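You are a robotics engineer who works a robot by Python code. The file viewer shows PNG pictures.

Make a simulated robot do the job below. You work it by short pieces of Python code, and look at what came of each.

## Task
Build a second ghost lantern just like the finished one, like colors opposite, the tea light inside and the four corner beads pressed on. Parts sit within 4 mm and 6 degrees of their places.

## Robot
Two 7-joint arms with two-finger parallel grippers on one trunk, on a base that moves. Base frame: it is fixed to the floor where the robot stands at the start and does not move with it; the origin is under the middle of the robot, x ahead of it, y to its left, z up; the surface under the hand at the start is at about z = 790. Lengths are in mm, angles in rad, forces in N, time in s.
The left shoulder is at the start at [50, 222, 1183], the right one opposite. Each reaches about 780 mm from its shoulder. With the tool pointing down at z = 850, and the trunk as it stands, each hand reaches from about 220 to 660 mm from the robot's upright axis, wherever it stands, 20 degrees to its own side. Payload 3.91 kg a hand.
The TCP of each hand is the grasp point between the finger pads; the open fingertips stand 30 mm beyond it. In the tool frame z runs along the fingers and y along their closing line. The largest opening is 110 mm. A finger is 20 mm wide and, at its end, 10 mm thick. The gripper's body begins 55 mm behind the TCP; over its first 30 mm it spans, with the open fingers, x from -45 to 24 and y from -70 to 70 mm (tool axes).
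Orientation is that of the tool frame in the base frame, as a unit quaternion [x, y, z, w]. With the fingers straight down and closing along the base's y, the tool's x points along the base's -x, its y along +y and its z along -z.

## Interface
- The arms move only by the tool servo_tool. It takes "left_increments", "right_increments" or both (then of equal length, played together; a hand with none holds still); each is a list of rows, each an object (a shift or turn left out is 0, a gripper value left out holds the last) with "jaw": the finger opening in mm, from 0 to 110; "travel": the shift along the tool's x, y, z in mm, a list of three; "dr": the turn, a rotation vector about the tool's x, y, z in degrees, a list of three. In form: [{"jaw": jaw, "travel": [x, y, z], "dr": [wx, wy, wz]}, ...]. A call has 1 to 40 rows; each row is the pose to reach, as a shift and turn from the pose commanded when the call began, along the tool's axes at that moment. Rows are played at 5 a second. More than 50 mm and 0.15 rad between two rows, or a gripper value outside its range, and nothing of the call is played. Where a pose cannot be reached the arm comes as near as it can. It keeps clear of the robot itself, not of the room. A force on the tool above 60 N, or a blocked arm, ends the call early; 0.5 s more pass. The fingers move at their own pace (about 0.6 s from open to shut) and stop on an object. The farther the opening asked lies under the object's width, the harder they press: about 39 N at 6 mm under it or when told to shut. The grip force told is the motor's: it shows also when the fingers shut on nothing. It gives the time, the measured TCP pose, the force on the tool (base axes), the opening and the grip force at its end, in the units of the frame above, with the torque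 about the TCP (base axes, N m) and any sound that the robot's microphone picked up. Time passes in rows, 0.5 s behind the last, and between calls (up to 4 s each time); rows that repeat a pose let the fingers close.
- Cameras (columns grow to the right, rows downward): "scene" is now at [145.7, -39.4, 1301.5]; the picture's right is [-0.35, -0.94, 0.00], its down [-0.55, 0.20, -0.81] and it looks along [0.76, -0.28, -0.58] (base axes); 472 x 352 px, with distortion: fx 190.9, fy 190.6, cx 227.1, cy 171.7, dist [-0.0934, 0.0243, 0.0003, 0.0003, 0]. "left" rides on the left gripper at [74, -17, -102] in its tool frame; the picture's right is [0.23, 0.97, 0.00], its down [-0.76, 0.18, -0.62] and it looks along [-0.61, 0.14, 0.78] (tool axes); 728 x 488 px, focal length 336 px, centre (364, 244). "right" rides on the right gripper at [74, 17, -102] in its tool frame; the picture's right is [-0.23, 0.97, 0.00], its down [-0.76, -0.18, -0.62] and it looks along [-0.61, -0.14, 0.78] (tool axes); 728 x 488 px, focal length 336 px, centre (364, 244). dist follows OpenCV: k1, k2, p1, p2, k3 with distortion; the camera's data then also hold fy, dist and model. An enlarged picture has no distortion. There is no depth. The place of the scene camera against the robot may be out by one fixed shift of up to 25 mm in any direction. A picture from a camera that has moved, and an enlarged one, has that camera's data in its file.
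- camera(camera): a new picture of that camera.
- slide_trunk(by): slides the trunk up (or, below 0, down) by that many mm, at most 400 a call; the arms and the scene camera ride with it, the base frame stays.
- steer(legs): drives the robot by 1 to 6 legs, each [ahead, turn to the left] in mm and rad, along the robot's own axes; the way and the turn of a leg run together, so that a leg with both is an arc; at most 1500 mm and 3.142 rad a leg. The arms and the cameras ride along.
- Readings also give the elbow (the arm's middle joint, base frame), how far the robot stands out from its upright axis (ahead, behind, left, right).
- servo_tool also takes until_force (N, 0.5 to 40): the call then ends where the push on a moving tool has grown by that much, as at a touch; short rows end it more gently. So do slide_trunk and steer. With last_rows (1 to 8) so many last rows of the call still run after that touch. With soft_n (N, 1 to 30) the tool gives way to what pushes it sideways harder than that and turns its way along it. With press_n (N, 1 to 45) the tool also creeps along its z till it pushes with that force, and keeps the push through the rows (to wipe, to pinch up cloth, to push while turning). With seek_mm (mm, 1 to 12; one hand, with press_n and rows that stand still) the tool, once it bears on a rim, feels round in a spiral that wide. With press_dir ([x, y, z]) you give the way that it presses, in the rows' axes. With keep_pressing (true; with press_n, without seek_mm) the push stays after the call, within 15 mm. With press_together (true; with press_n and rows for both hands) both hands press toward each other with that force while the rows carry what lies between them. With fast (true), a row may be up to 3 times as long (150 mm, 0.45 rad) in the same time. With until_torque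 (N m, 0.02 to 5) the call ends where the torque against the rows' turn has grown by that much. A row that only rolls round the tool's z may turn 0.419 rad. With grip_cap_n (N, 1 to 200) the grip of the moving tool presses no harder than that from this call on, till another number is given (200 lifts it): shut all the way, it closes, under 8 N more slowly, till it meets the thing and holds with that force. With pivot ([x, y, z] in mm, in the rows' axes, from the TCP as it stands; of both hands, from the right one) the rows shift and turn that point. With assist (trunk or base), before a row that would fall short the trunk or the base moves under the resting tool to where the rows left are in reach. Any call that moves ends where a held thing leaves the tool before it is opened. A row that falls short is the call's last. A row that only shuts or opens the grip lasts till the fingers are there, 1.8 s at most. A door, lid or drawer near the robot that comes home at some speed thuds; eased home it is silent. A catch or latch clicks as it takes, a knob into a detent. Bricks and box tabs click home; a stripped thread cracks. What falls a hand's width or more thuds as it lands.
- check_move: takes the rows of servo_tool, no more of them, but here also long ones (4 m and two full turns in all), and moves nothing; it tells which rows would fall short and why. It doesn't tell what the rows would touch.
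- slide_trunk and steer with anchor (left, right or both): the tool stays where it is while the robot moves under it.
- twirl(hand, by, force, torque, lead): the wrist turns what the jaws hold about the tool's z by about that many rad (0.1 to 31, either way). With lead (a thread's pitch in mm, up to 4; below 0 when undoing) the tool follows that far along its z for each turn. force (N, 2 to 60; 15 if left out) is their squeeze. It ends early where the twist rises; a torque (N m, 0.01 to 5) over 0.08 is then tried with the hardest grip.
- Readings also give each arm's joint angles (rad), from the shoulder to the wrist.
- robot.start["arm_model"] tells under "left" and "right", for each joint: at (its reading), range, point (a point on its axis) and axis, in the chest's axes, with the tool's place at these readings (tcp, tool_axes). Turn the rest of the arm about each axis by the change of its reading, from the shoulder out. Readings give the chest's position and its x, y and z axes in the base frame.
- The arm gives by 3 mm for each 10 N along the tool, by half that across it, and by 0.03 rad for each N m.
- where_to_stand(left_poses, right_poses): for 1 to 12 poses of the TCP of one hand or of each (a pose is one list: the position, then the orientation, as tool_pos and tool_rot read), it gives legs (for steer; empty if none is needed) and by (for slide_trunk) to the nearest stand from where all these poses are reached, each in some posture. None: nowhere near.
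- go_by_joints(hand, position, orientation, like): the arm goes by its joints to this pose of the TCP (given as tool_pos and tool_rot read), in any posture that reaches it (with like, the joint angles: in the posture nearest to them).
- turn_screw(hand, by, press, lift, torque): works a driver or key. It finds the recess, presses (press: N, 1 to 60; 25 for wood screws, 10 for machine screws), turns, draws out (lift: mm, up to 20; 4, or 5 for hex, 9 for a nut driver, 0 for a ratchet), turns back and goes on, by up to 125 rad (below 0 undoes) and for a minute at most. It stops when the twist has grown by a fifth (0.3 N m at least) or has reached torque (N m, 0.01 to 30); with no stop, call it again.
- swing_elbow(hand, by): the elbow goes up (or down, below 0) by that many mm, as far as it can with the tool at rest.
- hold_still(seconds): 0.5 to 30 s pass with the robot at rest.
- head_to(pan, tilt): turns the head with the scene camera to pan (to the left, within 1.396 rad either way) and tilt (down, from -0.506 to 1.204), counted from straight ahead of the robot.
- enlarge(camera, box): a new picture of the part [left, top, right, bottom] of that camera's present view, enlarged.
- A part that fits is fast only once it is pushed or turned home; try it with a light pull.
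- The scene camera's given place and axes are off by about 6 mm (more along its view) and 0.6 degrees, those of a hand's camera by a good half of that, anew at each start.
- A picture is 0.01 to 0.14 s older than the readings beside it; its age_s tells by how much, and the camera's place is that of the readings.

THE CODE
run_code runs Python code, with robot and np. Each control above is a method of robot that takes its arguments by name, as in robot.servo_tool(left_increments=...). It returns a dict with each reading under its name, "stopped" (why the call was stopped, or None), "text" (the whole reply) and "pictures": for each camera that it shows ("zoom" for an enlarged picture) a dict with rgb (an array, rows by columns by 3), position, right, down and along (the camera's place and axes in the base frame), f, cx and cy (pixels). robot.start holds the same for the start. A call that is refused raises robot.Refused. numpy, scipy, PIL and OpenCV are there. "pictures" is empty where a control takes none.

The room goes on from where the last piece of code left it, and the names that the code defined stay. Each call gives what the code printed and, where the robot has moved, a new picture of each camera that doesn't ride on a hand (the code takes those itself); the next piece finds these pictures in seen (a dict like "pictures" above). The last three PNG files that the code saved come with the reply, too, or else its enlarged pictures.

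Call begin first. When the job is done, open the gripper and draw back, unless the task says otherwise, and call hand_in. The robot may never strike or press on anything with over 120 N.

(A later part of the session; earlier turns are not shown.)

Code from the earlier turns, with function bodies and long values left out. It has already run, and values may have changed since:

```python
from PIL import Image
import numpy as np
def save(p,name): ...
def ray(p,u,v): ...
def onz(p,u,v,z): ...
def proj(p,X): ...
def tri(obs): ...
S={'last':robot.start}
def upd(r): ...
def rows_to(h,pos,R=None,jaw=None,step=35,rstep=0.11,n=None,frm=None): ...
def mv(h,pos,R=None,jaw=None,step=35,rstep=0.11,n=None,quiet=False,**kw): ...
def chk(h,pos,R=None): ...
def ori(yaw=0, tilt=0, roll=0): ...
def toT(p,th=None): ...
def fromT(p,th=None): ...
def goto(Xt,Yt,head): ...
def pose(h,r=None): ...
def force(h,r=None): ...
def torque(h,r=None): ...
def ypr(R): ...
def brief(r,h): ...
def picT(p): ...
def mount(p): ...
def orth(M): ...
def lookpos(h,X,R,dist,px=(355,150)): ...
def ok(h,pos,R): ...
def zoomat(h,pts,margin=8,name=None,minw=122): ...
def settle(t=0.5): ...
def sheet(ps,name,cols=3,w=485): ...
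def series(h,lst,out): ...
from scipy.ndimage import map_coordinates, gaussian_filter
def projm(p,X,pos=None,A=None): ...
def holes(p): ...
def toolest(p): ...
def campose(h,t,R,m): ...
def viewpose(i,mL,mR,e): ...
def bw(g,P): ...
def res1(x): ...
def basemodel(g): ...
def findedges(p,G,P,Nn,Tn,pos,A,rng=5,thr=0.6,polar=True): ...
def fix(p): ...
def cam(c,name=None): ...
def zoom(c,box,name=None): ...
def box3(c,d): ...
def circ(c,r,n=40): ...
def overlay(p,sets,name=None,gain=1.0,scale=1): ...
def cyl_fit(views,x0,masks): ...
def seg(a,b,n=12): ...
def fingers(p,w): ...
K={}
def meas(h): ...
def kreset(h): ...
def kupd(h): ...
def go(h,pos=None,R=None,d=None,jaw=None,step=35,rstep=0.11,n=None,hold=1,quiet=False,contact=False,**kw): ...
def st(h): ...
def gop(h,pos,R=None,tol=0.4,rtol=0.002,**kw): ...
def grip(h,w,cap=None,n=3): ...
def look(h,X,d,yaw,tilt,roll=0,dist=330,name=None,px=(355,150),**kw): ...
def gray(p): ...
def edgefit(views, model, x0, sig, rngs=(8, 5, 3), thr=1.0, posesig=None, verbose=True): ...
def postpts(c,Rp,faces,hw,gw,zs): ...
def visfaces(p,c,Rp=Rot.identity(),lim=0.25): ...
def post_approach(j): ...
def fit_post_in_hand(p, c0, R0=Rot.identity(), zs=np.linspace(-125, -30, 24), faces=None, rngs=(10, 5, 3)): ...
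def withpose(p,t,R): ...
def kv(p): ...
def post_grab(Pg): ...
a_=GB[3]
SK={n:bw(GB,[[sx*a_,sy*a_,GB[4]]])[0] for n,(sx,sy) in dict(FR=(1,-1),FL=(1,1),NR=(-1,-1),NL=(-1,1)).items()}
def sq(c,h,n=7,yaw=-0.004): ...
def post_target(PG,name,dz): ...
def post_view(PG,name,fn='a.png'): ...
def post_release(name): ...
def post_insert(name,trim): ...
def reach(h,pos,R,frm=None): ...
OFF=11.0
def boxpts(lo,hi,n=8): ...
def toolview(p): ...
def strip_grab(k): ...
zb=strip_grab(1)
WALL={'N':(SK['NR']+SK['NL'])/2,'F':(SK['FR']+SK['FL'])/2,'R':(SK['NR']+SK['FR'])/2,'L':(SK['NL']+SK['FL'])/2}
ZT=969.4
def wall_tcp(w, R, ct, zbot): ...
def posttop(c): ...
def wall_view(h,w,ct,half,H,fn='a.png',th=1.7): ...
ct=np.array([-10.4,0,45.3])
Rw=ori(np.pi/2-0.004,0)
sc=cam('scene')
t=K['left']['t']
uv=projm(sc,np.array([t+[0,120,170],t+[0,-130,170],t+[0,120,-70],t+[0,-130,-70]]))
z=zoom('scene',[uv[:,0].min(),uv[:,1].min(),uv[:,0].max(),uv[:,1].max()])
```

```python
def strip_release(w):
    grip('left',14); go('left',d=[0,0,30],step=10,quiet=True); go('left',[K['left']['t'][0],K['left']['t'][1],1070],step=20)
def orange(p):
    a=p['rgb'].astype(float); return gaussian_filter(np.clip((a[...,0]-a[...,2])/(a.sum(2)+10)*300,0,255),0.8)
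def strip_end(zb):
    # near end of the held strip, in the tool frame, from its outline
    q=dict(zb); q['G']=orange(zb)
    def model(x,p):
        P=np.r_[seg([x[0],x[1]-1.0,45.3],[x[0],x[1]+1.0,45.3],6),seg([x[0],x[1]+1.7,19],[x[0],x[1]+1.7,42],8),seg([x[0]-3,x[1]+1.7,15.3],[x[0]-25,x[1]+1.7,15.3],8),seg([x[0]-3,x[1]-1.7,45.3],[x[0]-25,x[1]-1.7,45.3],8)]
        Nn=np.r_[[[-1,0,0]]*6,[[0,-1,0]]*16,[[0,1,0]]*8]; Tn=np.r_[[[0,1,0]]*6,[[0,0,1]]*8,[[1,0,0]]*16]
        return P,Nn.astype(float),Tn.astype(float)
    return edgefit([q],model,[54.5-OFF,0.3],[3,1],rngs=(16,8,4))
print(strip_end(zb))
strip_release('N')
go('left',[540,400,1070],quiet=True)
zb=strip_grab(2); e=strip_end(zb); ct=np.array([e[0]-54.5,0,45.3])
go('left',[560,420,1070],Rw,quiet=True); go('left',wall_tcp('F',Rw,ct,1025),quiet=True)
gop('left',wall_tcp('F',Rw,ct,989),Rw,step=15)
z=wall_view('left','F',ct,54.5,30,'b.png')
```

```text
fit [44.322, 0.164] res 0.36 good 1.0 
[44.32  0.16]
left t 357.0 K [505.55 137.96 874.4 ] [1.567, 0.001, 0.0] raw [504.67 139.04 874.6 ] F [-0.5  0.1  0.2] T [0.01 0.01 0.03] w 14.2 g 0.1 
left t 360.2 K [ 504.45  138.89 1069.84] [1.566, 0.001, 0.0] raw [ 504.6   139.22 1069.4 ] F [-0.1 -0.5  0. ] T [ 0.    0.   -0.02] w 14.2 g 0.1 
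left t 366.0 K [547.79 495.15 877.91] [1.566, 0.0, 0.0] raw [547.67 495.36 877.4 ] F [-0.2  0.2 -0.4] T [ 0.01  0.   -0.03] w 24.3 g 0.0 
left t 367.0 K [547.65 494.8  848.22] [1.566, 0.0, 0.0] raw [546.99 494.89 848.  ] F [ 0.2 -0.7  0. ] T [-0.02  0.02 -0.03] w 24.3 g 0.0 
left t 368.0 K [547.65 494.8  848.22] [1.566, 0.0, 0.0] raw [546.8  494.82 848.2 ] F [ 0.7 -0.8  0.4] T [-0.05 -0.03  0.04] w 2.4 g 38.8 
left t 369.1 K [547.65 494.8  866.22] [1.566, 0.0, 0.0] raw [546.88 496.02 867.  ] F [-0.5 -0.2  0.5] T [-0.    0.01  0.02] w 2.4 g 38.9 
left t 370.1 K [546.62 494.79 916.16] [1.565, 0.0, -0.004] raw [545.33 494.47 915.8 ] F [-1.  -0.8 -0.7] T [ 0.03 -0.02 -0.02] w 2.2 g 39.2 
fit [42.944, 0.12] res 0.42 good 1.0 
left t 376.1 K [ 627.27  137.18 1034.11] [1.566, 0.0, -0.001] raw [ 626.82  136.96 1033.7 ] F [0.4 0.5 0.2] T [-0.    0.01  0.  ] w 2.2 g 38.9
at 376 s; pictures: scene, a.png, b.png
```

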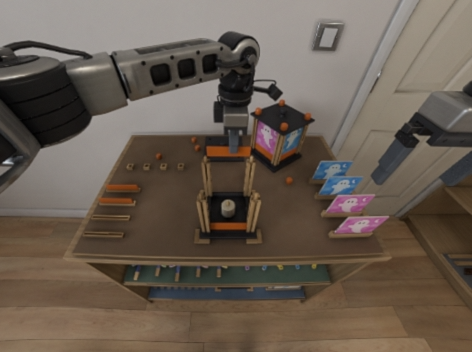

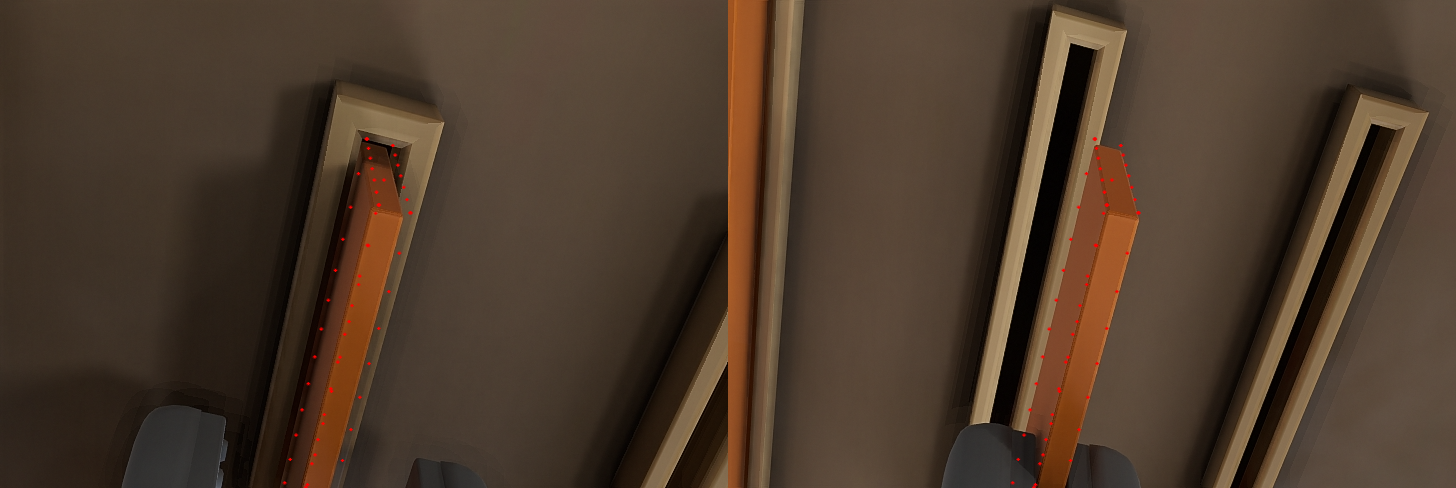

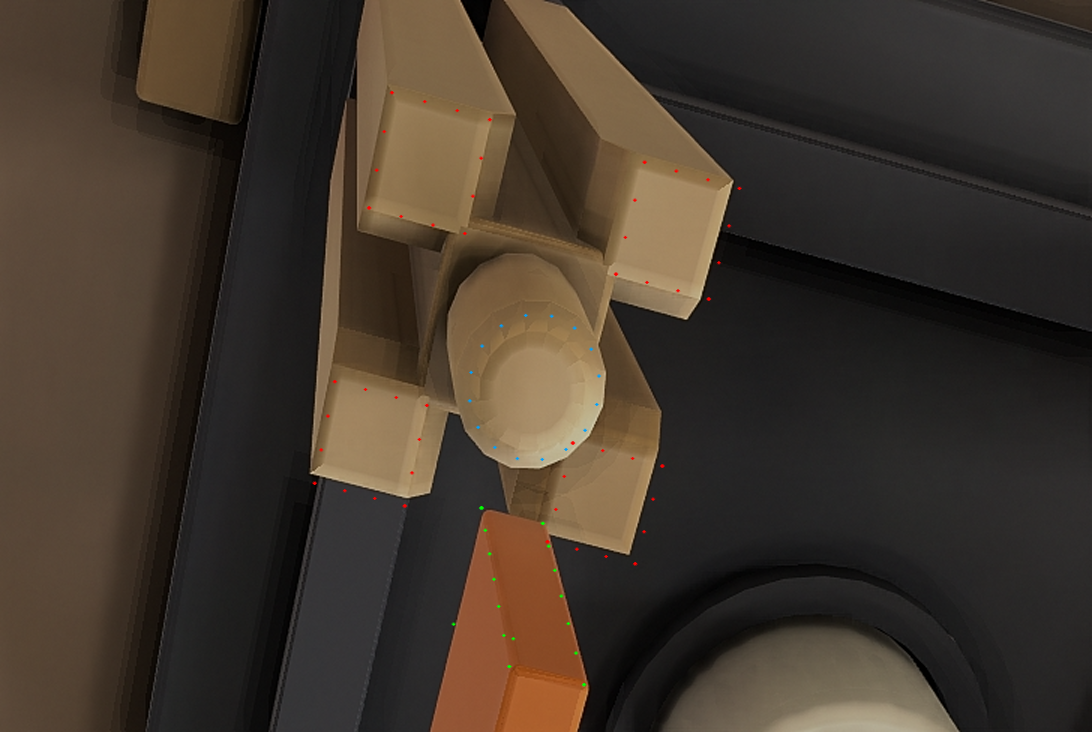

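```python
def slide_in(h,trim,ct,zend,fast=3):
    k=K[h]; d=k['R'].apply([trim[0],trim[1],0]); go(h,d=[d[0],d[1],-2],n=1,quiet=True)
    def zb_(): return (K[h]['t']+K[h]['R'].apply(ct))[2]
    go(h,d=[0,0,-(zb_()-958)],step=1.5,until_force=2.5)
    if S['last']['stopped']: print('bottom at',zb_()); return False
    while zb_()>zend+14:
        go(h,d=[0,0,-min(40,zb_()-zend-10)],step=fast,until_force=3)
        if S['last']['stopped']: print('bottom at',zb_()); return False
    go(h,d=[0,0,-(zb_()-zend+5)],step=1.5,until_force=3)
    print('bottom at',zb_()); return abs(zb_()-zend)<2.0
okk=slide_in('left',(0.45,-0.45),ct,829.1); print(okk)
if okk:
    strip_release('F')
    go('left',[600,400,1070],quiet=True)
    zb=strip_grab(3); e=strip_end(zb); ct=np.array([e[0]-54.5,0,45.3]); Rw=ori(-0.004,0)
    go('left',[570,400,1070],ori(0.8,0),quiet=True); go('left',wall_tcp('R',Rw,ct,1025),Rw,quiet=True)
    gop('left',wall_tcp('R',Rw,ct,989),Rw,step=15)
    z=wall_view('left','R',ct,54.5,30,'b.png')
```

```text
left t 381.3 K [ 627.76  135.98 1003.4 ] [1.565, 0.0, -0.001] raw [ 626.98  134.56 1003.2 ] F [0.1 0.8 0.4] T [-0.01 -0.01 -0.01] w 2.2 g 39.4 
left t 384.5 K [627.21 135.73 963.4 ] [1.564, 0.001, -0.001] raw [626.37 135.61 963.1 ] F [-0.2 -0.2 -0.1] T [ 0.01 -0.01  0.03] w 2.2 g 39.8 
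left t 387.7 K [627.17 135.62 923.49] [1.565, 0.001, -0.001] raw [626.64 136.04 922.9 ] F [-0.5 -0.1  0.9] T [ 0.    0.   -0.03] w 2.2 g 39.0 
left t 390.9 K [626.7  135.08 884.83] [1.565, 0.002, -0.0] raw [625.63 134.16 885.  ] F [-0.1  1.4  0.5] T [ 0.03 -0.01  0.01] w 2.2 g 39.1 
left t 393.2 K [626.4  136.39 874.93] [1.566, -0.0, 0.001] raw [625.48 137.1  874.8 ] F [0.4 0.4 0.3] T [-0.01 -0.01 -0.01] w 2.2 g 39.2 stopped in row 9 (left hand): the force on the tool changed by as much as was asked; the commanded pose now lies on the row's line, as far along as the tool got
bottom at 829.6303437845256
True
left t 394.2 K [626.4  136.39 874.93] [1.566, -0.0, 0.001] raw [625.39 137.06 874.7 ] F [-0.2 -0.4 -0.1] T [ 0.01 -0.03  0.02] w 14.3 g 0.0 
left t 397.7 K [ 626.87  135.93 1070.81] [1.565, 0.0, 0.001] raw [ 626.73  136.07 1070.7 ] F [ 0.4 -1.3  0.7] T [ 0.01  0.01 -0.02] w 14.3 g 0.0 
left t 404.3 K [603.15 495.19 878.07] [1.566, -0.001, -0.0] raw [603.79 495.97 878.4 ] F [0.1 0.5 0. ] T [-0.03 -0.01 -0.01] w 24.1 g 0.0 
left t 405.5 K [602.92 494.91 848.06] [1.565, -0.0, -0.001] raw [603.29 495.57 848.  ] F [ 0.2 -0.8  1.2] T [-0.02 -0.02 -0.01] w 24.1 g 0.1 
left t 406.5 K [602.92 494.91 848.06] [1.565, -0.0, -0.001] raw [603.07 495.59 848.1 ] F [-0.8  0.1  0.9] T [-0.02  0.05 -0.01] w 2.3 g 38.8 
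left t 407.6 K [602.92 494.91 866.06] [1.565, -0.0, -0.001] raw [602.89 494.67 865.7 ] F [ 0.2 -0.2 -0.4] T [-0.    0.01  0.01] w 2.4 g 39.2 
left t 408.6 K [602.62 494.36 915.81] [1.565, -0.001, -0.002] raw [601.51 493.51 915.2 ] F [0.3 1.3 0.6] T [-0.02  0.03  0.01] w 2.4 g 39.1 
fit [42.82, 0.237] res 0.22 good 1.0 
left t 414.5 K [ 555.48   89.35 1034.24] [-0.005, -0.001, 0.001] raw [ 556.     90.47 1033.6 ] F [ 0.4 -0.1  0.9] T [ 0.   -0.01  0.01] w 2.4 g 39.4
at 415 s; pictures: scene, a.png, b.png
```

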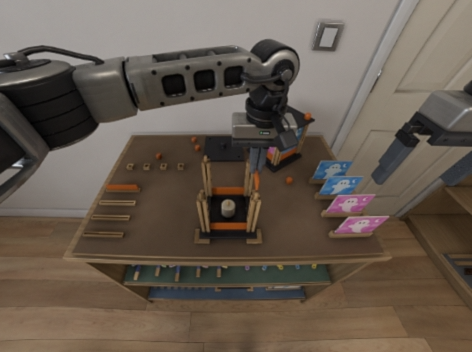

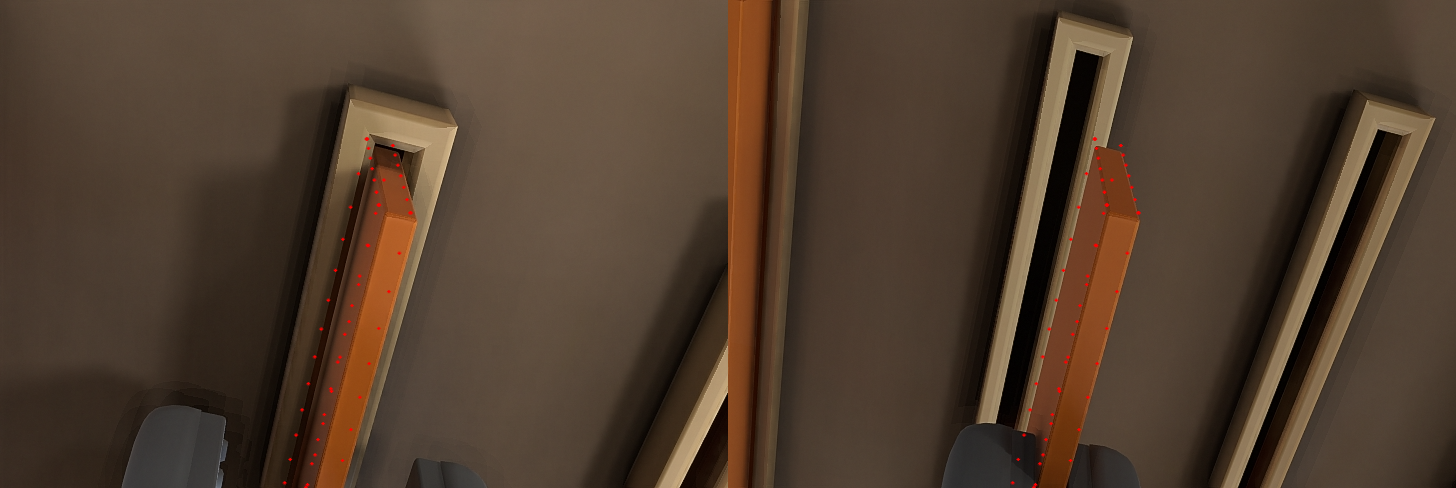

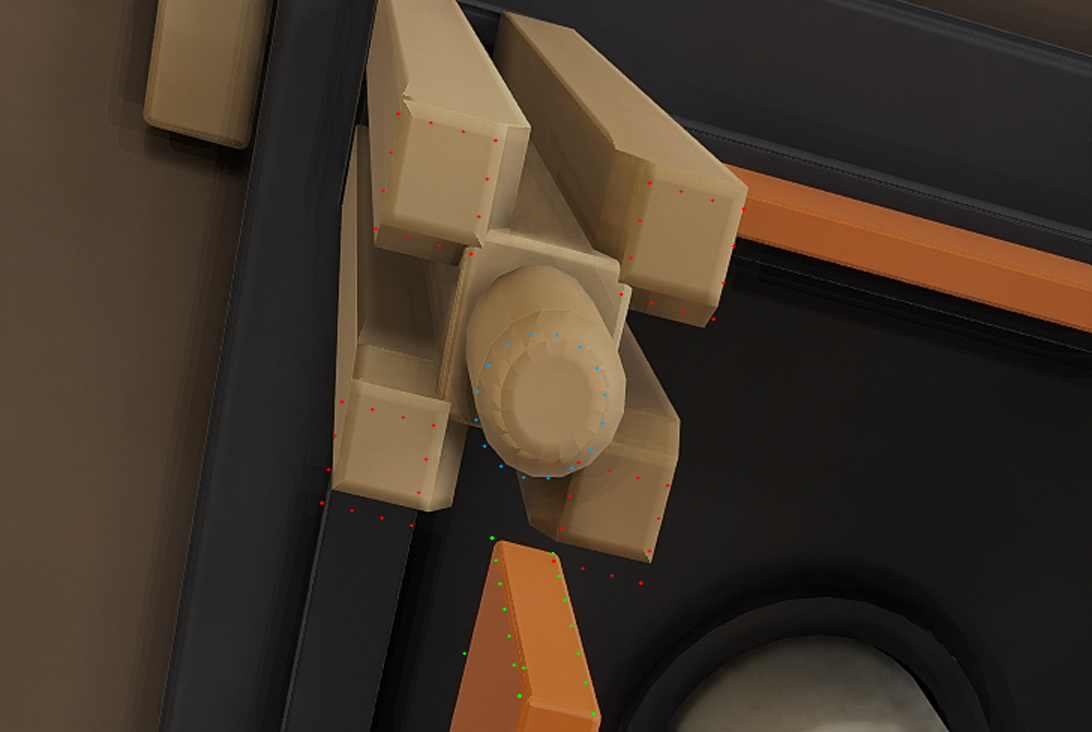

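```python
okk=slide_in('left',(1.0,0.0),ct,829.1); print(okk)
if okk:
    strip_release('R')
    go('left',[620,400,1070],ori(0.8,0),quiet=True)
    zb=strip_grab(4); e=strip_end(zb); ct=np.array([e[0]-54.5,0,45.3]); Rw=ori(-0.004,0)
    go('left',[590,400,1070],ori(0.8,0),quiet=True); go('left',wall_tcp('L',Rw,ct,1025),Rw,quiet=True)
    gop('left',wall_tcp('L',Rw,ct,989),Rw,step=15)
    z=wall_view('left','L',ct,54.5,30,'b.png')
```

```text
left t 419.4 K [ 554.77   89.32 1002.99] [-0.007, -0.001, 0.003] raw [ 555.29   89.24 1001.9 ] F [ 0.2  0.5 -0.7] T [-0.03 -0.01  0.  ] w 2.4 g 38.3 
left t 422.6 K [554.8   89.15 963.18] [-0.008, -0.001, 0.003] raw [554.54  88.1  962.8 ] F [-0.4 -0.1  0.6] T [0.03 0.   0.  ] w 2.4 g 39.5 
left t 425.9 K [555.02  89.37 923.03] [-0.008, -0.001, 0.004] raw [555.1   90.02 923.1 ] F [0.7 0.3 0. ] T [-0.    0.01  0.  ] w 2.4 g 39.1 
left t 428.9 K [555.06  89.63 884.73] [-0.007, -0.001, 0.003] raw [554.64  90.38 885.4 ] F [ 0.1 -0.3  0.4] T [-0.01 -0.    0.03] w 2.4 g 39.2 
left t 431.4 K [555.2   89.26 874.3 ] [-0.009, -0.0, 0.003] raw [554.98  89.76 873.8 ] F [0.3 0.7 0.1] T [-0.03 -0.01  0.02] w 2.4 g 39.1 stopped in row 10 (left hand): the force on the tool changed by as much as was asked; the commanded pose now lies on the row's line, as far along as the tool got
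bottom at 828.9927005492503
True
left t 432.1 K [555.2   89.26 874.3 ] [-0.009, -0.0, 0.003] raw [554.94  89.85 873.7 ] F [0.8 0.3 0.6] T [-0.01 -0.01  0.  ] w 14.1 g 0.0 
left t 435.4 K [ 554.66   89.04 1070.35] [-0.003, -0.001, 0.002] raw [ 554.02   90.04 1070.5 ] F [-0.3 -0.4  0.4] T [-0.02 -0.01  0.03] w 14.1 g 0.0 
left t 442.6 K [657.35 495.16 878.07] [1.566, -0.001, -0.0] raw [655.62 496.03 877.4 ] F [ 0.  -0.3 -0.7] T [-0.   -0.02  0.02] w 24.3 g 0.0 
left t 444.3 K [657.44 494.87 848.15] [1.566, 0.002, -0.0] raw [657.57 494.85 847.8 ] F [-0.7 -0.2  0.6] T [-0.02 -0.03 -0.05] w 24.3 g 0.0 
left t 445.3 K [657.44 494.87 848.15] [1.566, 0.002, -0.0] raw [657.63 494.97 848.1 ] F [ 0.1 -0.3  2.1] T [ 0.05 -0.05 -0.04] w 2.4 g 38.6 
left t 446.5 K [657.44 494.87 866.15] [1.566, 0.002, -0.0] raw [657.45 495.44 865.4 ] F [-0.5  0.4  0.1] T [ 0.   -0.03  0.  ] w 2.6 g 39.1 
left t 447.6 K [657.38 495.41 915.51] [1.566, -0.001, -0.002] raw [656.37 496.32 914.5 ] F [0.  0.4 0.8] T [ 0.02 -0.02  0.01] w 2.6 g 39.5 
fit [44.241, 0.257] res 0.32 good 1.0 
left t 453.8 K [ 557.2   209.35 1034.68] [-0.003, -0.0, -0.001] raw [ 557.12  209.48 1035.2 ] F [-0.1  0.5  0.1] T [ 0.02  0.02 -0.02] w 2.6 g 38.8
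at 454 s; pictures: scene, a.png, b.png
```

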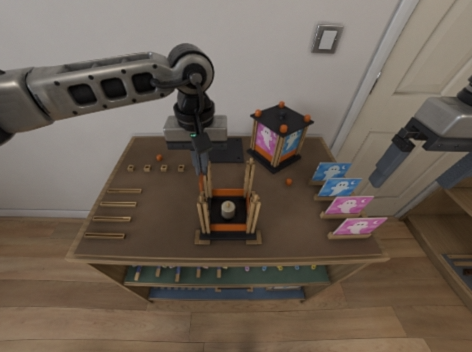

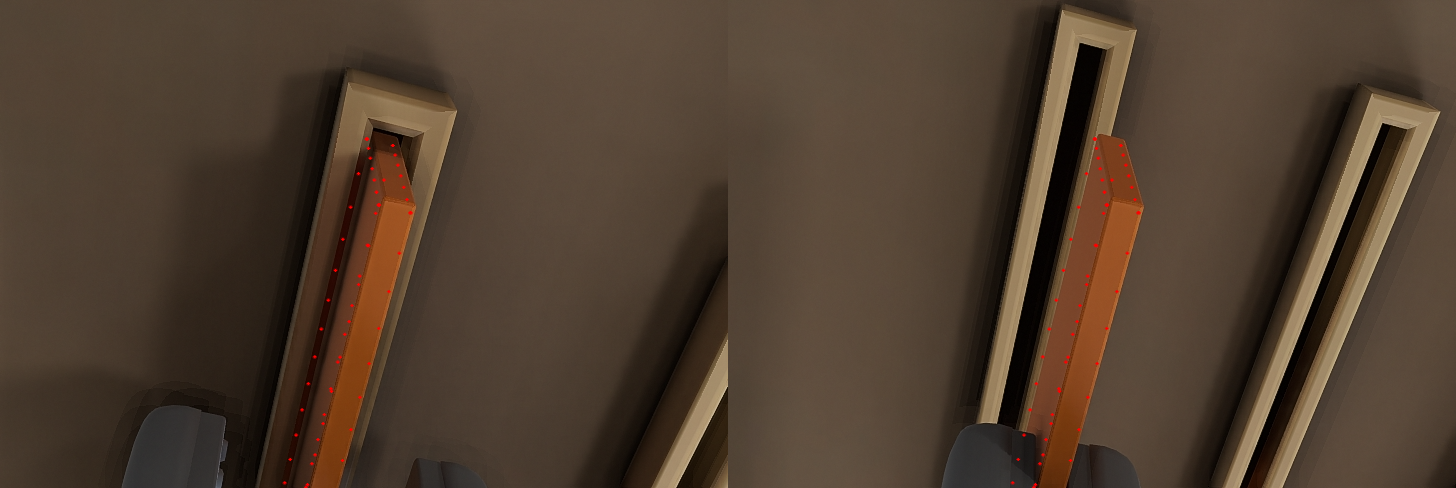

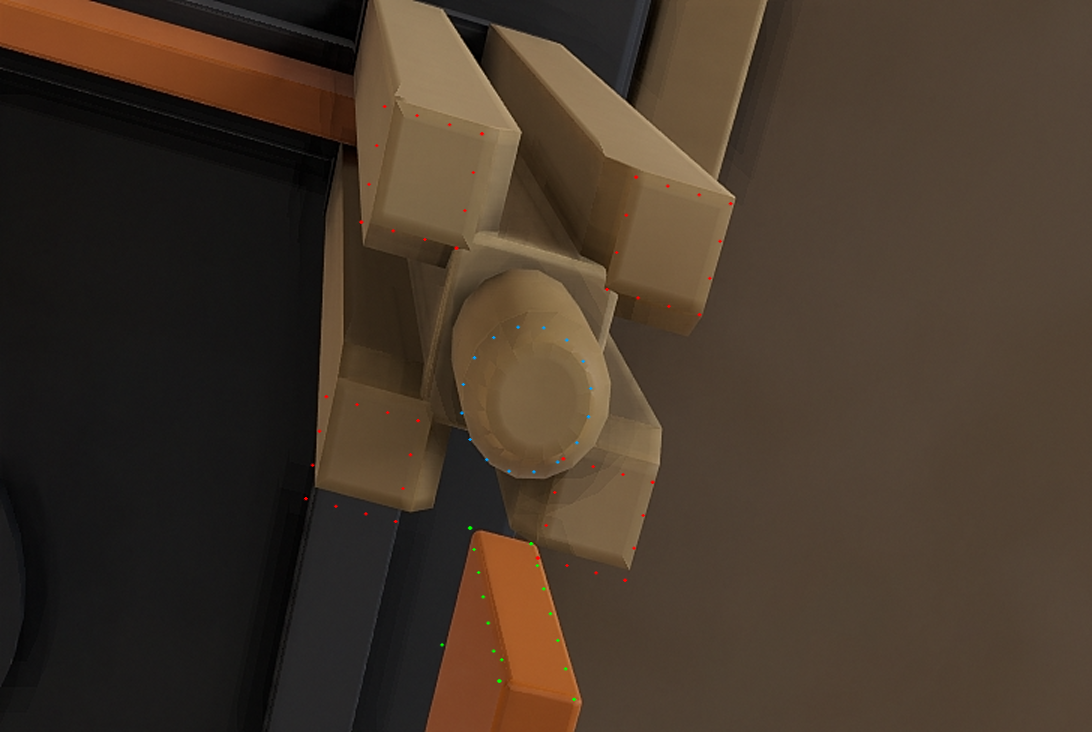

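```python
okk=slide_in('left',(0.5,0.0),ct,829.1); print(okk)
if okk:
    strip_release('L')
    go('left',[500,260,1100],ori(0,0.1),jaw=110,quiet=True)
    z=zoomat('left',box3([567,149,900],np.array([75,75,85])),margin=3,name='a.png')
    go('left',[450,450,1130],ori(0,0),quiet=True)
    settle(); kreset('right')
    PVw=[]
    for X,yaw,tilt in [(522,0.0,0.1),(658,0.0,0.25),(658,-1.57,0.0),(522,-1.57,0.0)]:
        PVw.append(kv(look('right',[X,-200,905],[40,58,10],yaw,tilt,dist=270,px=(373,130))))
    sheet(PVw,'c.png',cols=2,w=728)
```

```text
left t 458.9 K [ 556.75  209.33 1003.69] [-0.001, -0.001, -0.001] raw [ 555.33  209.98 1003.7 ] F [ 0.5  0.8 -0.5] T [ 0.04 -0.   -0.03] w 2.6 g 39.0 
left t 462.1 K [557.33 209.63 963.97] [-0.0, -0.001, -0.001] raw [557.53 210.38 964.7 ] F [0.6 0.2 0. ] T [-0.01  0.04  0.  ] w 2.6 g 39.2 
left t 465.3 K [557.15 209.36 924.23] [0.0, -0.001, -0.001] raw [556.57 208.95 924.7 ] F [0.3 0.3 0.1] T [ 0.02 -0.    0.02] w 2.6 g 38.9 
left t 468.5 K [557.53 209.16 883.98] [-0.0, -0.001, -0.001] raw [557.45 210.03 883.  ] F [ 0.2 -0.9 -0.7] T [ 0.   -0.04 -0.01] w 2.6 g 38.5 
left t 471.1 K [556.67 210.78 874.81] [-0.001, -0.0, -0.001] raw [556.76 212.12 874.4 ] F [-0.1 -1.3  1.3] T [-0.    0.01  0.  ] w 2.6 g 39.2 stopped in row 10 (left hand): the force on the tool changed by as much as was asked; the commanded pose now lies on the row's line, as far along as the tool got
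bottom at 829.5085750014671
True
left t 472.1 K [556.67 210.78 874.81] [-0.001, -0.0, -0.001] raw [556.85 212.16 874.3 ] F [-0.1  1.   1.3] T [ 0.04 -0.02  0.04] w 14.1 g 0.0 
left t 475.7 K [ 556.68  208.44 1070.42] [0.001, -0.002, -0.002] raw [ 556.05  207.79 1071.2 ] F [0.3 0.  0.9] T [-0.05  0.   -0.02] w 14.1 g 0.1 
right t 480.2 K [ 490.43 -203.61 1054.73] [0.002, 0.097, 0.002] raw [ 490.29 -204.2  1054.1 ] F [-0.2  0.7  0.2] T [ 0.02  0.02 -0.03] w 109.8 g 0.1 
right t 481.7 K [ 604.41 -203.29 1047.61] [-0.002, 0.25, 0.003] raw [ 604.39 -203.66 1047.9 ] F [-0.7  0.3  0.3] T [-0.03  0.02  0.  ] w 109.8 g 0.1 
right t 485.2 K [ 653.57 -182.86 1056.67] [-1.572, 0.002, -0.001] raw [ 653.86 -183.21 1056.3 ] F [-0.  -0.5 -0.4] T [-0.01 -0.03 -0.01] w 109.8 g 0.1 
right t 486.6 K [ 517.76 -184.47 1058.31] [-1.57, 0.004, 0.001] raw [ 518.34 -183.95 1059.4 ] F [-0.2 -0.1  0.3] T [0.02 0.03 0.  ] w 109.8 g 0.2
at 487 s; pictures: scene, a.png, c.png
```

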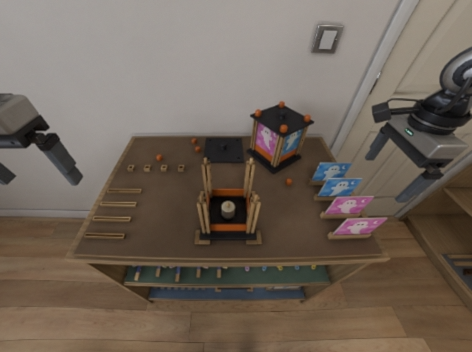

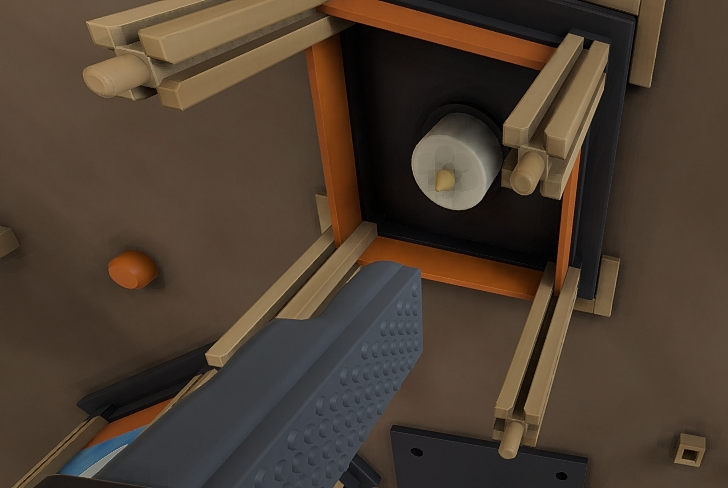

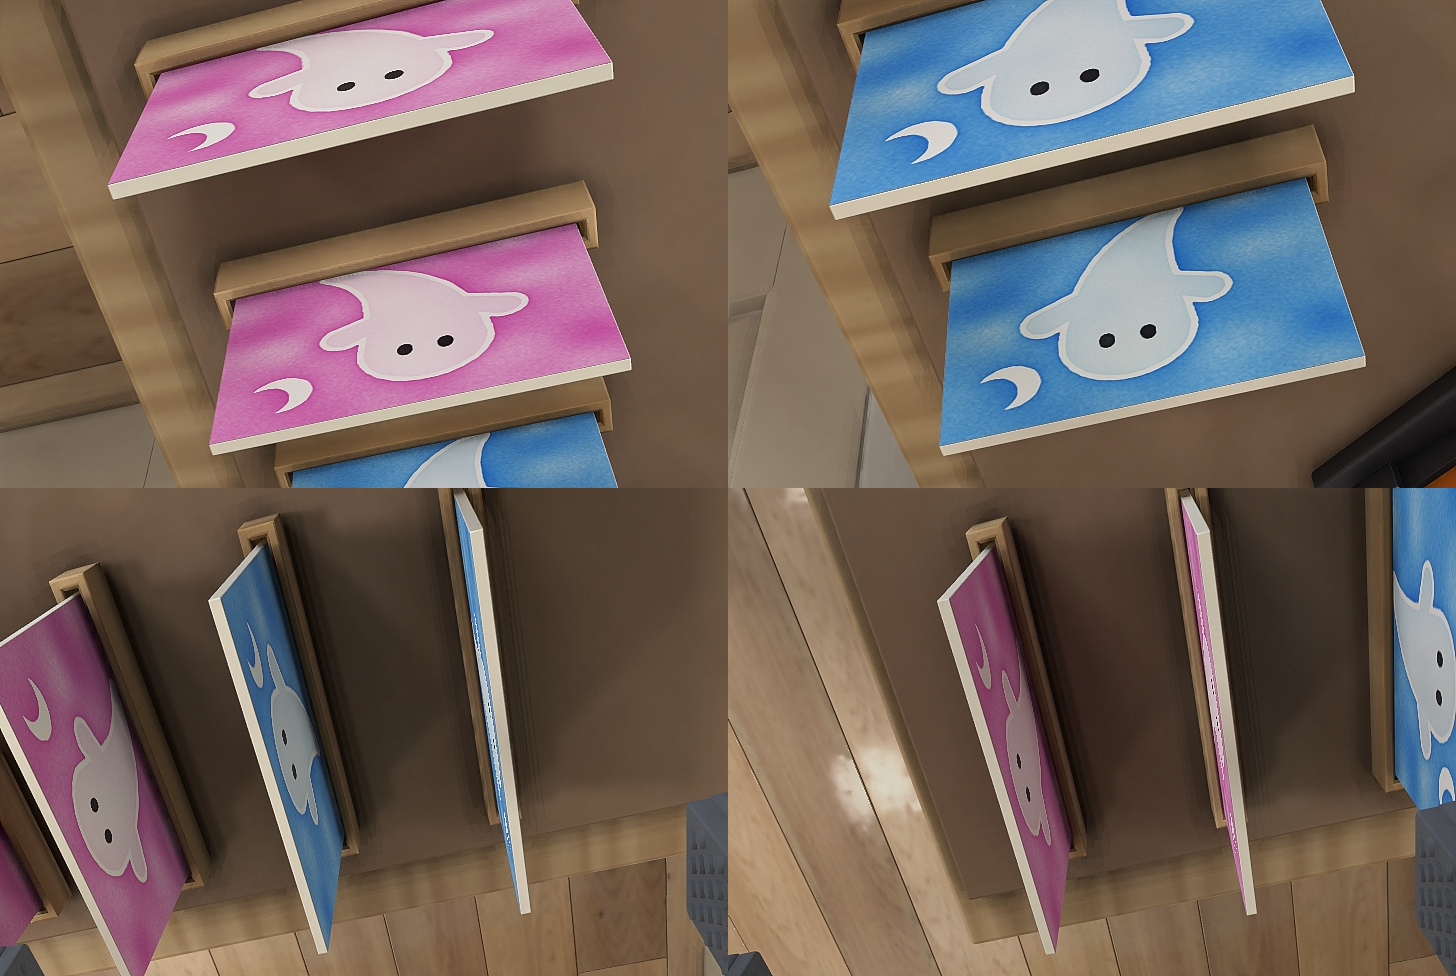

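```python
E={1:[((0,110.5,191),(3,324,464.5)),((0,612.5,71),(3,214.5,112))],2:[((0,211,449),(3,523.5,425.5)),((0,630.5,364),(3,475,45))],
   3:[((1,104.5,212),(2,324,464)),((1,626,83),(2,214,112))],4:[((1,213,450),(2,525.5,424)),((1,636.5,361),(2,476,44))]}
PAN={}
for k,v in E.items():
    o=[tri([(PVw[i],u,w) for i,u,w in e]) for e in v]; print(k,o[0][0],o[1][0],o[0][1],o[1][1],np.linalg.norm(o[0][0]-o[1][0])); PAN[k]=(o[0][0]+o[1][0])/2
print(PAN)
for pos,yaw in [([692,-200,922],-1.574),([488,-200,922],-1.574),([627,149,1100],-1.574),([627,149,978],-1.574),([507,149,1100],-1.574),([507,149,978],-1.574),([567,89,1100],-0.004),([567,209,1100],-0.004),([567,209,978],-0.004)]:
    print(pos,yaw,reach('right',pos,ori(yaw,0)))
```

```text
1 [ 487.84 -254.73  910.06] [ 488.13 -145.83  911.72] [array([-0.3,  0.3]), array([-0.2, -0.2])] [array([ 0.2, -0.2]), array([0.1, 0.1])] 108.90706950033305
2 [ 555.5  -254.64  911.2 ] [ 556.1  -146.26  911.68] [array([ 0.1, -0.1]), array([0.1, 0.1])] [array([-0.1,  0.1]), array([-0.1, -0.1])] 108.37352825790504
3 [ 623.85 -254.71  910.41] [ 623.8  -145.85  911.29] [array([ 0.3, -0.2]), array([0.1, 0.2])] [array([-0.3,  0.2]), array([-0.2, -0.2])] 108.8589438228147
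4 [ 691.74 -254.78  910.74] [ 691.99 -146.23  911.37] [array([ 0.6, -0.6]), array([0.3, 0.6])] [array([-0.1,  0.1]), array([-0.1, -0.2])] 108.54806102295416
{1: array([ 487.99, -200.28,  910.89]), 2: array([ 555.8 , -200.45,  911.44]), 3: array([ 623.82, -200.28,  910.85]), 4: array([ 691.87, -200.5 ,  911.06])}
[692, -200, 922] -1.574 every row is in reach
[488, -200, 922] -1.574 every row is in reach
[627, 149, 1100] -1.574 every row is in reach
[627, 149, 978] -1.574 every row is in reach
[507, 149, 1100] -1.574 every row is in reach
[507, 149, 978] -1.574 every row is in reach
[567, 89, 1100] -0.004 every row is in reach
[567, 209, 1100] -0.004 every row is in reach
[567, 209, 978] -0.004 every row is in reach
at 487 s; pictures: scene
```

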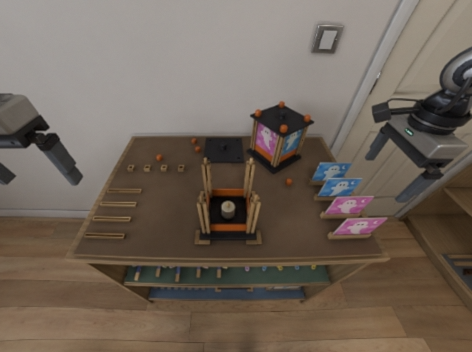

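```python
HP=54.4
def panel_grab(k):
    R=ori(-np.pi/2-0.003,0); tg=np.array([PAN[k][0],PAN[k][1],919.])+R.apply([OFF,0,0])
    go('right',tg+[0,0,130],R,jaw=24,quiet=True)
    gop('right',tg+[0,0,32],R); gop('right',tg,R,step=10)
    za=toolview(zoom('right',[260,0,440,160]))
    grip('right',0,cap=200)
    go('right',d=[0,0,26],step=5,contact=True); go('right',d=[0,0,60],step=20)
    zb=toolview(zoom('right',[260,0,440,160]))
    bx=boxpts([-HP-OFF,-1.6,8],[HP-OFF,1.6,116])
    sheet([overlay(z,[bx]) for z in (za,zb)],'a.png',cols=2,w=728)
    go('right',[tg[0],tg[1],1135],quiet=True)
    return zb
zb=panel_grab(1)
```

```text
right t 490.1 K [ 488.2  -189.09  950.69] [-1.575, -0.001, 0.0] raw [ 489.05 -188.2   949.6 ] F [-0.9 -0.2 -0.1] T [0.02 0.02 0.01] w 24.0 g 0.0 
right t 493.1 K [ 488.04 -189.31  918.88] [-1.573, 0.0, -0.0] raw [ 488.   -189.67  918.1 ] F [0.7 0.1 0. ] T [-0.    0.01  0.02] w 24.0 g 0.0 
right t 494.1 K [ 488.04 -189.31  918.88] [-1.573, 0.0, -0.0] raw [ 489.56 -188.44  918.6 ] F [ 3.   0.4 -0.4] T [ 0.   -0.26 -0.05] w 2.7 g 38.8 
right t 495.6 K [ 488.04 -189.31  944.88] [-1.573, 0.0, -0.0] raw [ 487.61 -190.35  944.6 ] F [ 0.   0.  -0.4] T [ 0.03 -0.01  0.  ] w 2.7 g 39.5 
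right t 496.9 K [ 488.17 -189.19 1004.19] [-1.572, 0.001, -0.004] raw [ 488.08 -189.32 1003.4 ] F [-0.1 -0.1 -0.5] T [ 0.02 -0.   -0.03] w 2.3 g 39.1
at 498 s; pictures: scene, a.png
```

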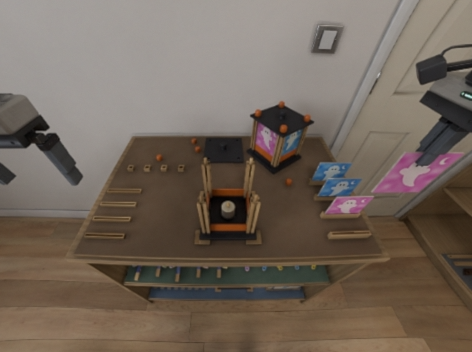

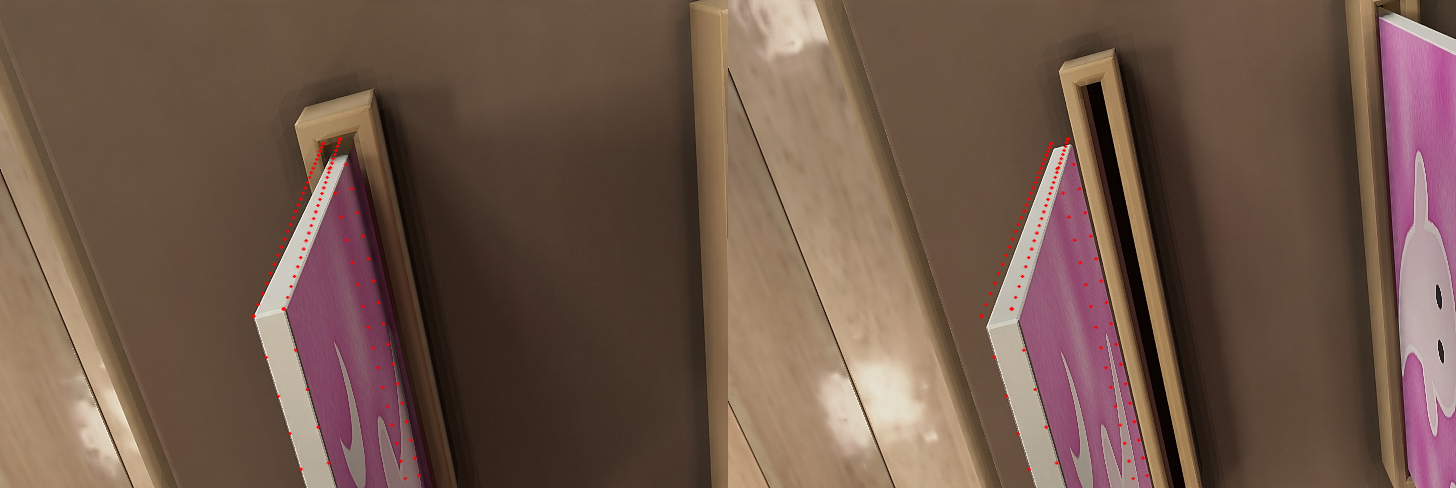

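```python
def panel_end(zb):
    q=dict(zb); a=zb['rgb'].astype(float); q['G']=gaussian_filter(a.min(2),0.8)
    def model(x,p):
        # x: top x, bottom x, top y, bottom y
        def pt(f,s): return [x[0]+(x[1]-x[0])*f,x[2]+(x[3]-x[2])*f+s,8+108*f]
        P=np.r_[seg(pt(1,-1.0),pt(1,1.0),6),seg(pt(.05,-1.65),pt(.95,-1.65),14),seg(pt(.05,1.65),pt(.95,1.65),14),seg([x[0]-2,x[2]-1.65,8],[x[0]-12,x[2]-1.65,8],6),seg([x[0]-2,x[2]+1.65,8],[x[0]-12,x[2]+1.65,8],6)]
        Nn=np.r_[[[-1,0,0]]*6,[[0,1,0]]*14,[[0,-1,0]]*14,[[0,1,0]]*6,[[0,-1,0]]*6]; Tn=np.r_[[[0,1,0]]*6,[[0,0,1]]*28,[[1,0,0]]*12]
        return P,Nn.astype(float),Tn.astype(float)
    return edgefit([q],model,[HP-OFF,HP-OFF,0.2,0.2],[3,3,1,1],rngs=(16,8,4))
e1,e2=onz(zb,275,324,8),onz(zb,334,147,116); print(e1,e2); print(panel_end(zb))
def panel_hover(w,yaw,e):
    global ct,Rw
    ct=np.array([e[1]-HP,0,116.]); Rw=ori(yaw,0)
    go('right',[500,-60,1135],ori((yaw-1.574)/2,0),quiet=True); go('right',wall_tcp(w,Rw,ct,1019),Rw,quiet=True)
    gop('right',wall_tcp(w,Rw,ct,989),Rw,step=15)
    return wall_view('right',w,ct,HP,40,'b.png')
z=panel_hover('L',-0.004,[e1[0],e2[0]])
```

```text
[42.13  0.33  8.  ] [ 42.33   0.27 116.  ]
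fit [42.197, 42.507, 0.19, 0.338] res 0.21 good 1.0 
[42.2  42.51  0.19  0.34]
right t 504.7 K [ 555.51  209.53 1104.93] [-0.005, 0.0, -0.001] raw [ 556.46  210.08 1104.7 ] F [ 0.5 -0.5  0.3] T [-0.02 -0.01 -0.01] w 2.3 g 38.6
at 505 s; pictures: scene, b.png
```

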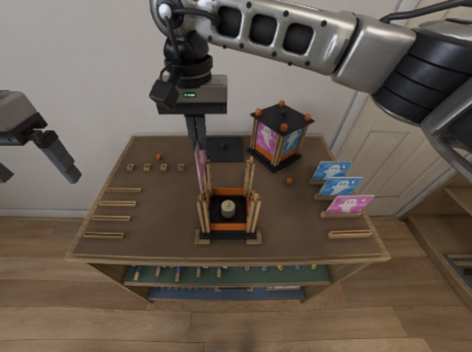

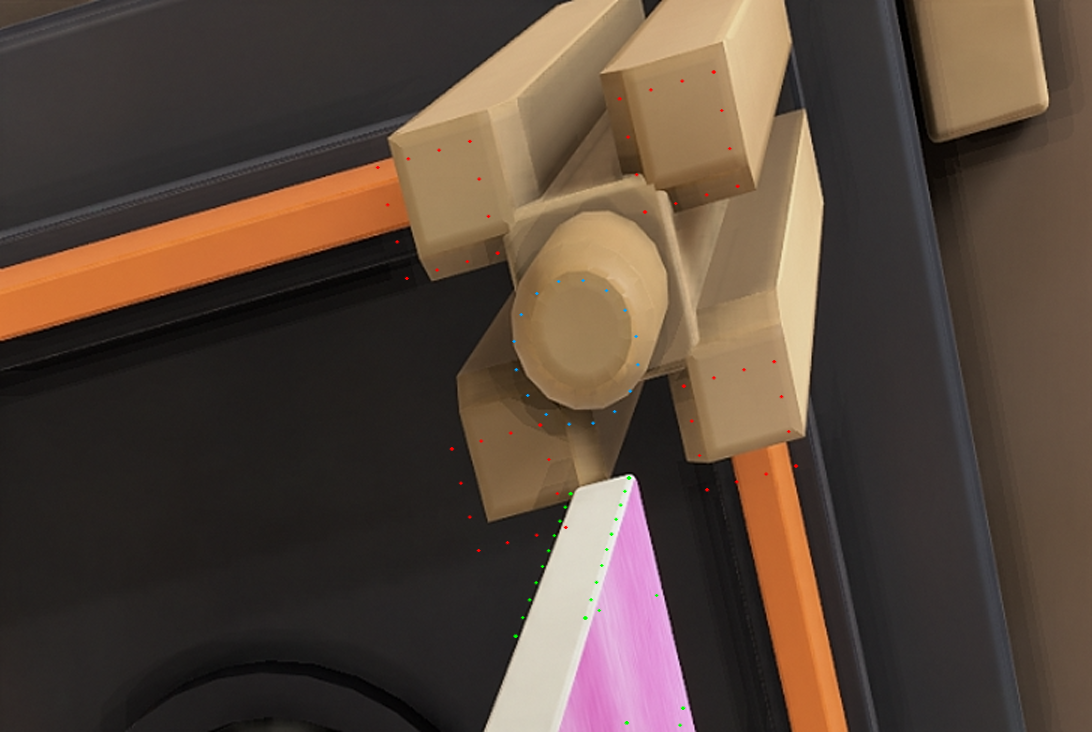

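```python
d=K['right']['R'].apply([1.4,0.65,0]); go('right',d=[d[0],d[1],-2],n=1)
go('right',d=[0,0,-13],step=2,until_force=2.5)
z=wall_view('right','L',ct,HP,40,'b.png')
```

```text
right t 505.3 K [ 554.52  210.56 1102.91] [-0.005, 0.0, -0.002] raw [ 555.43  211.4  1102.6 ] F [-0.   0.4 -0.8] T [-0.01 -0.   -0.03] w 2.3 g 39.2 
right t 507.0 K [ 554.51  210.6  1089.78] [-0.005, 0.0, -0.002] raw [ 553.84  210.8  1090.3 ] F [-0.2 -0.2  0.9] T [-0.    0.04 -0.02] w 2.3 g 38.9
at 507 s; pictures: scene, b.png
```

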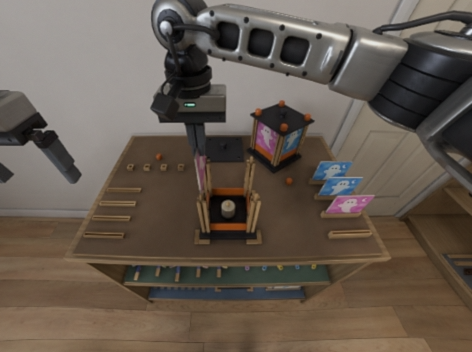

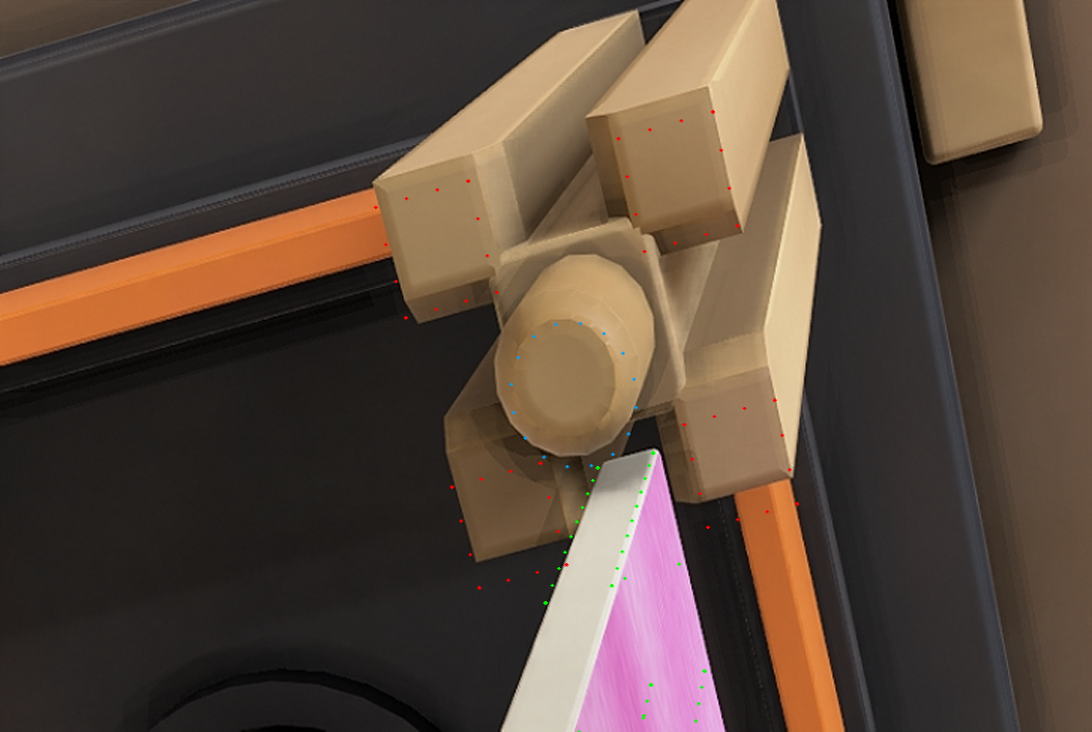

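```python
def post_in_tool(h,w,fn=None,e=None):
    k=K[h]; ex=k['R'].apply([1,0,0]); c=min(SK.values(),key=lambda s:np.linalg.norm((WALL[w]+ex*60-s)[:2]))
    z=toolview(zoomat(h,box3([c[0],c[1],ZT+6],np.array([13,13,13])),margin=2,minw=90))
    c0=k['R'].inv().apply(np.array([c[0],c[1],ZT])-k['t']); s=1 if h=='right' else -1; hw=9.95
    def model(x,p):
        o=np.array([x[0],x[1],c0[2]])
        P=np.r_[seg([-hw,5.3,0],[-hw,9,0],6),seg([-hw,-5.3,0],[-hw,-9,0],6),seg([5.3,-s*hw,0],[9,-s*hw,0],6),seg([-5.3,-s*hw,0],[-9,-s*hw,0],6)]+o
        return P,np.r_[[[1.,0,0]]*12,[[0,s,0]]*12],np.r_[[[0,1.,0]]*12,[[1.,0,0]]*12]
    x=edgefit([z],model,c0[:2],[3,3],rngs=(26,10,4),verbose=False)
    if fn:
        sets=[model(x,z)[0],np.concatenate([sq([x[0]+sx*7.3,x[1]+sy*7.3,c0[2]],2.8,n=4,yaw=0) for sx in (-1,1) for sy in (-1,1)])]
        overlay(z,sets,fn)
    return x,c0
def centre(h,w,ct,ey=0.3,fn='b.png',tol=0.35):
    for i in range(4):
        x,c0=post_in_tool(h,w,fn); err=np.array([x[0]-(ct[0]+a_),x[1]-ey,0]); print('err',err[:2],'vs model',x-c0[:2])
        if np.abs(err).max()<tol or i==3: break
        if np.abs(err).max()>3.5: raise RuntimeError('big')
        d=K[h]['R'].apply(err); go(h,d=[d[0],d[1],0],n=1,hold=2,quiet=True)
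centre('right','L',ct)
```

```text
err [ 1.05 -1.2 ] vs model [1.83 0.07]
err [-1.17  0.04] vs model [0.51 0.15]
err [-0.14  0.17] vs model [0.54 0.35]
at 508 s; pictures: scene, b.png
```

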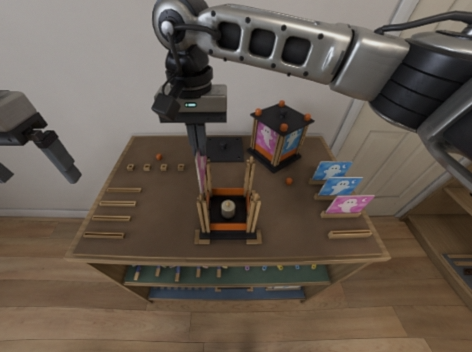

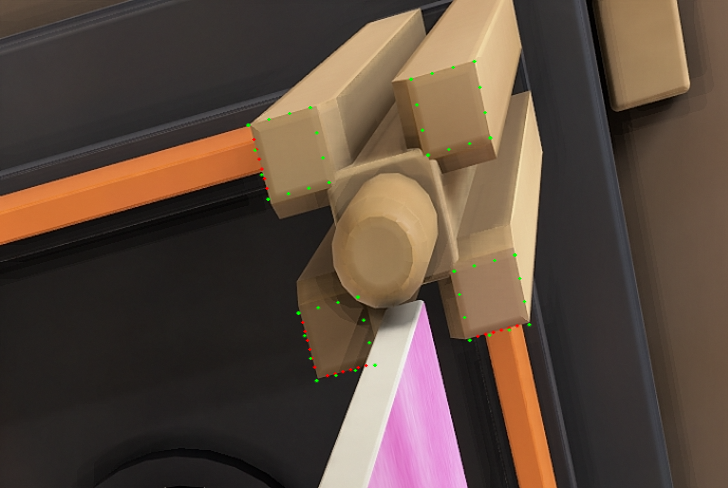

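```python
okk=slide_in('right',(0,0),ct,859.1); print(okk)
cam('right','a.png')
```

```text
right t 511.4 K [ 554.44  209.8  1073.62] [-0.005, 0.0, -0.003] raw [ 553.98  210.43 1072.7 ] F [-0.5 -0.3 -0.5] T [-0.01  0.01 -0.04] w 2.3 g 39.1 
right t 514.8 K [ 554.8   210.2  1033.59] [-0.005, -0.0, -0.004] raw [ 555.12  210.54 1033.5 ] F [ 0.4 -0.7 -0.7] T [ 0.05 -0.    0.  ] w 2.3 g 39.1 
right t 518.1 K [555.01 209.88 993.6 ] [-0.005, 0.0, -0.004] raw [554.7  209.95 993.2 ] F [ 0.4 -0.2 -0.6] T [-0.04 -0.04  0.  ] w 2.3 g 38.9 
right t 519.1 K [554.91 209.48 985.07] [-0.005, 0.0, -0.004] raw [554.2  209.01 985.4 ] F [ 0.6 -0.1 -0.3] T [ 0.02 -0.02  0.04] w 2.3 g 39.0 
right t 521.6 K [553.75 211.18 973.95] [-0.005, -0.0, -0.004] raw [553.98 210.43 974.7 ] F [0.5 0.4 0.5] T [-0.01 -0.03 -0.02] w 2.3 g 39.2 stopped in row 10 (right hand): the force on the tool changed by as much as was asked; the commanded pose now lies on the row's line, as far along as the tool got
bottom at 857.94658251738
True
at 522 s; pictures: scene, a.png
```

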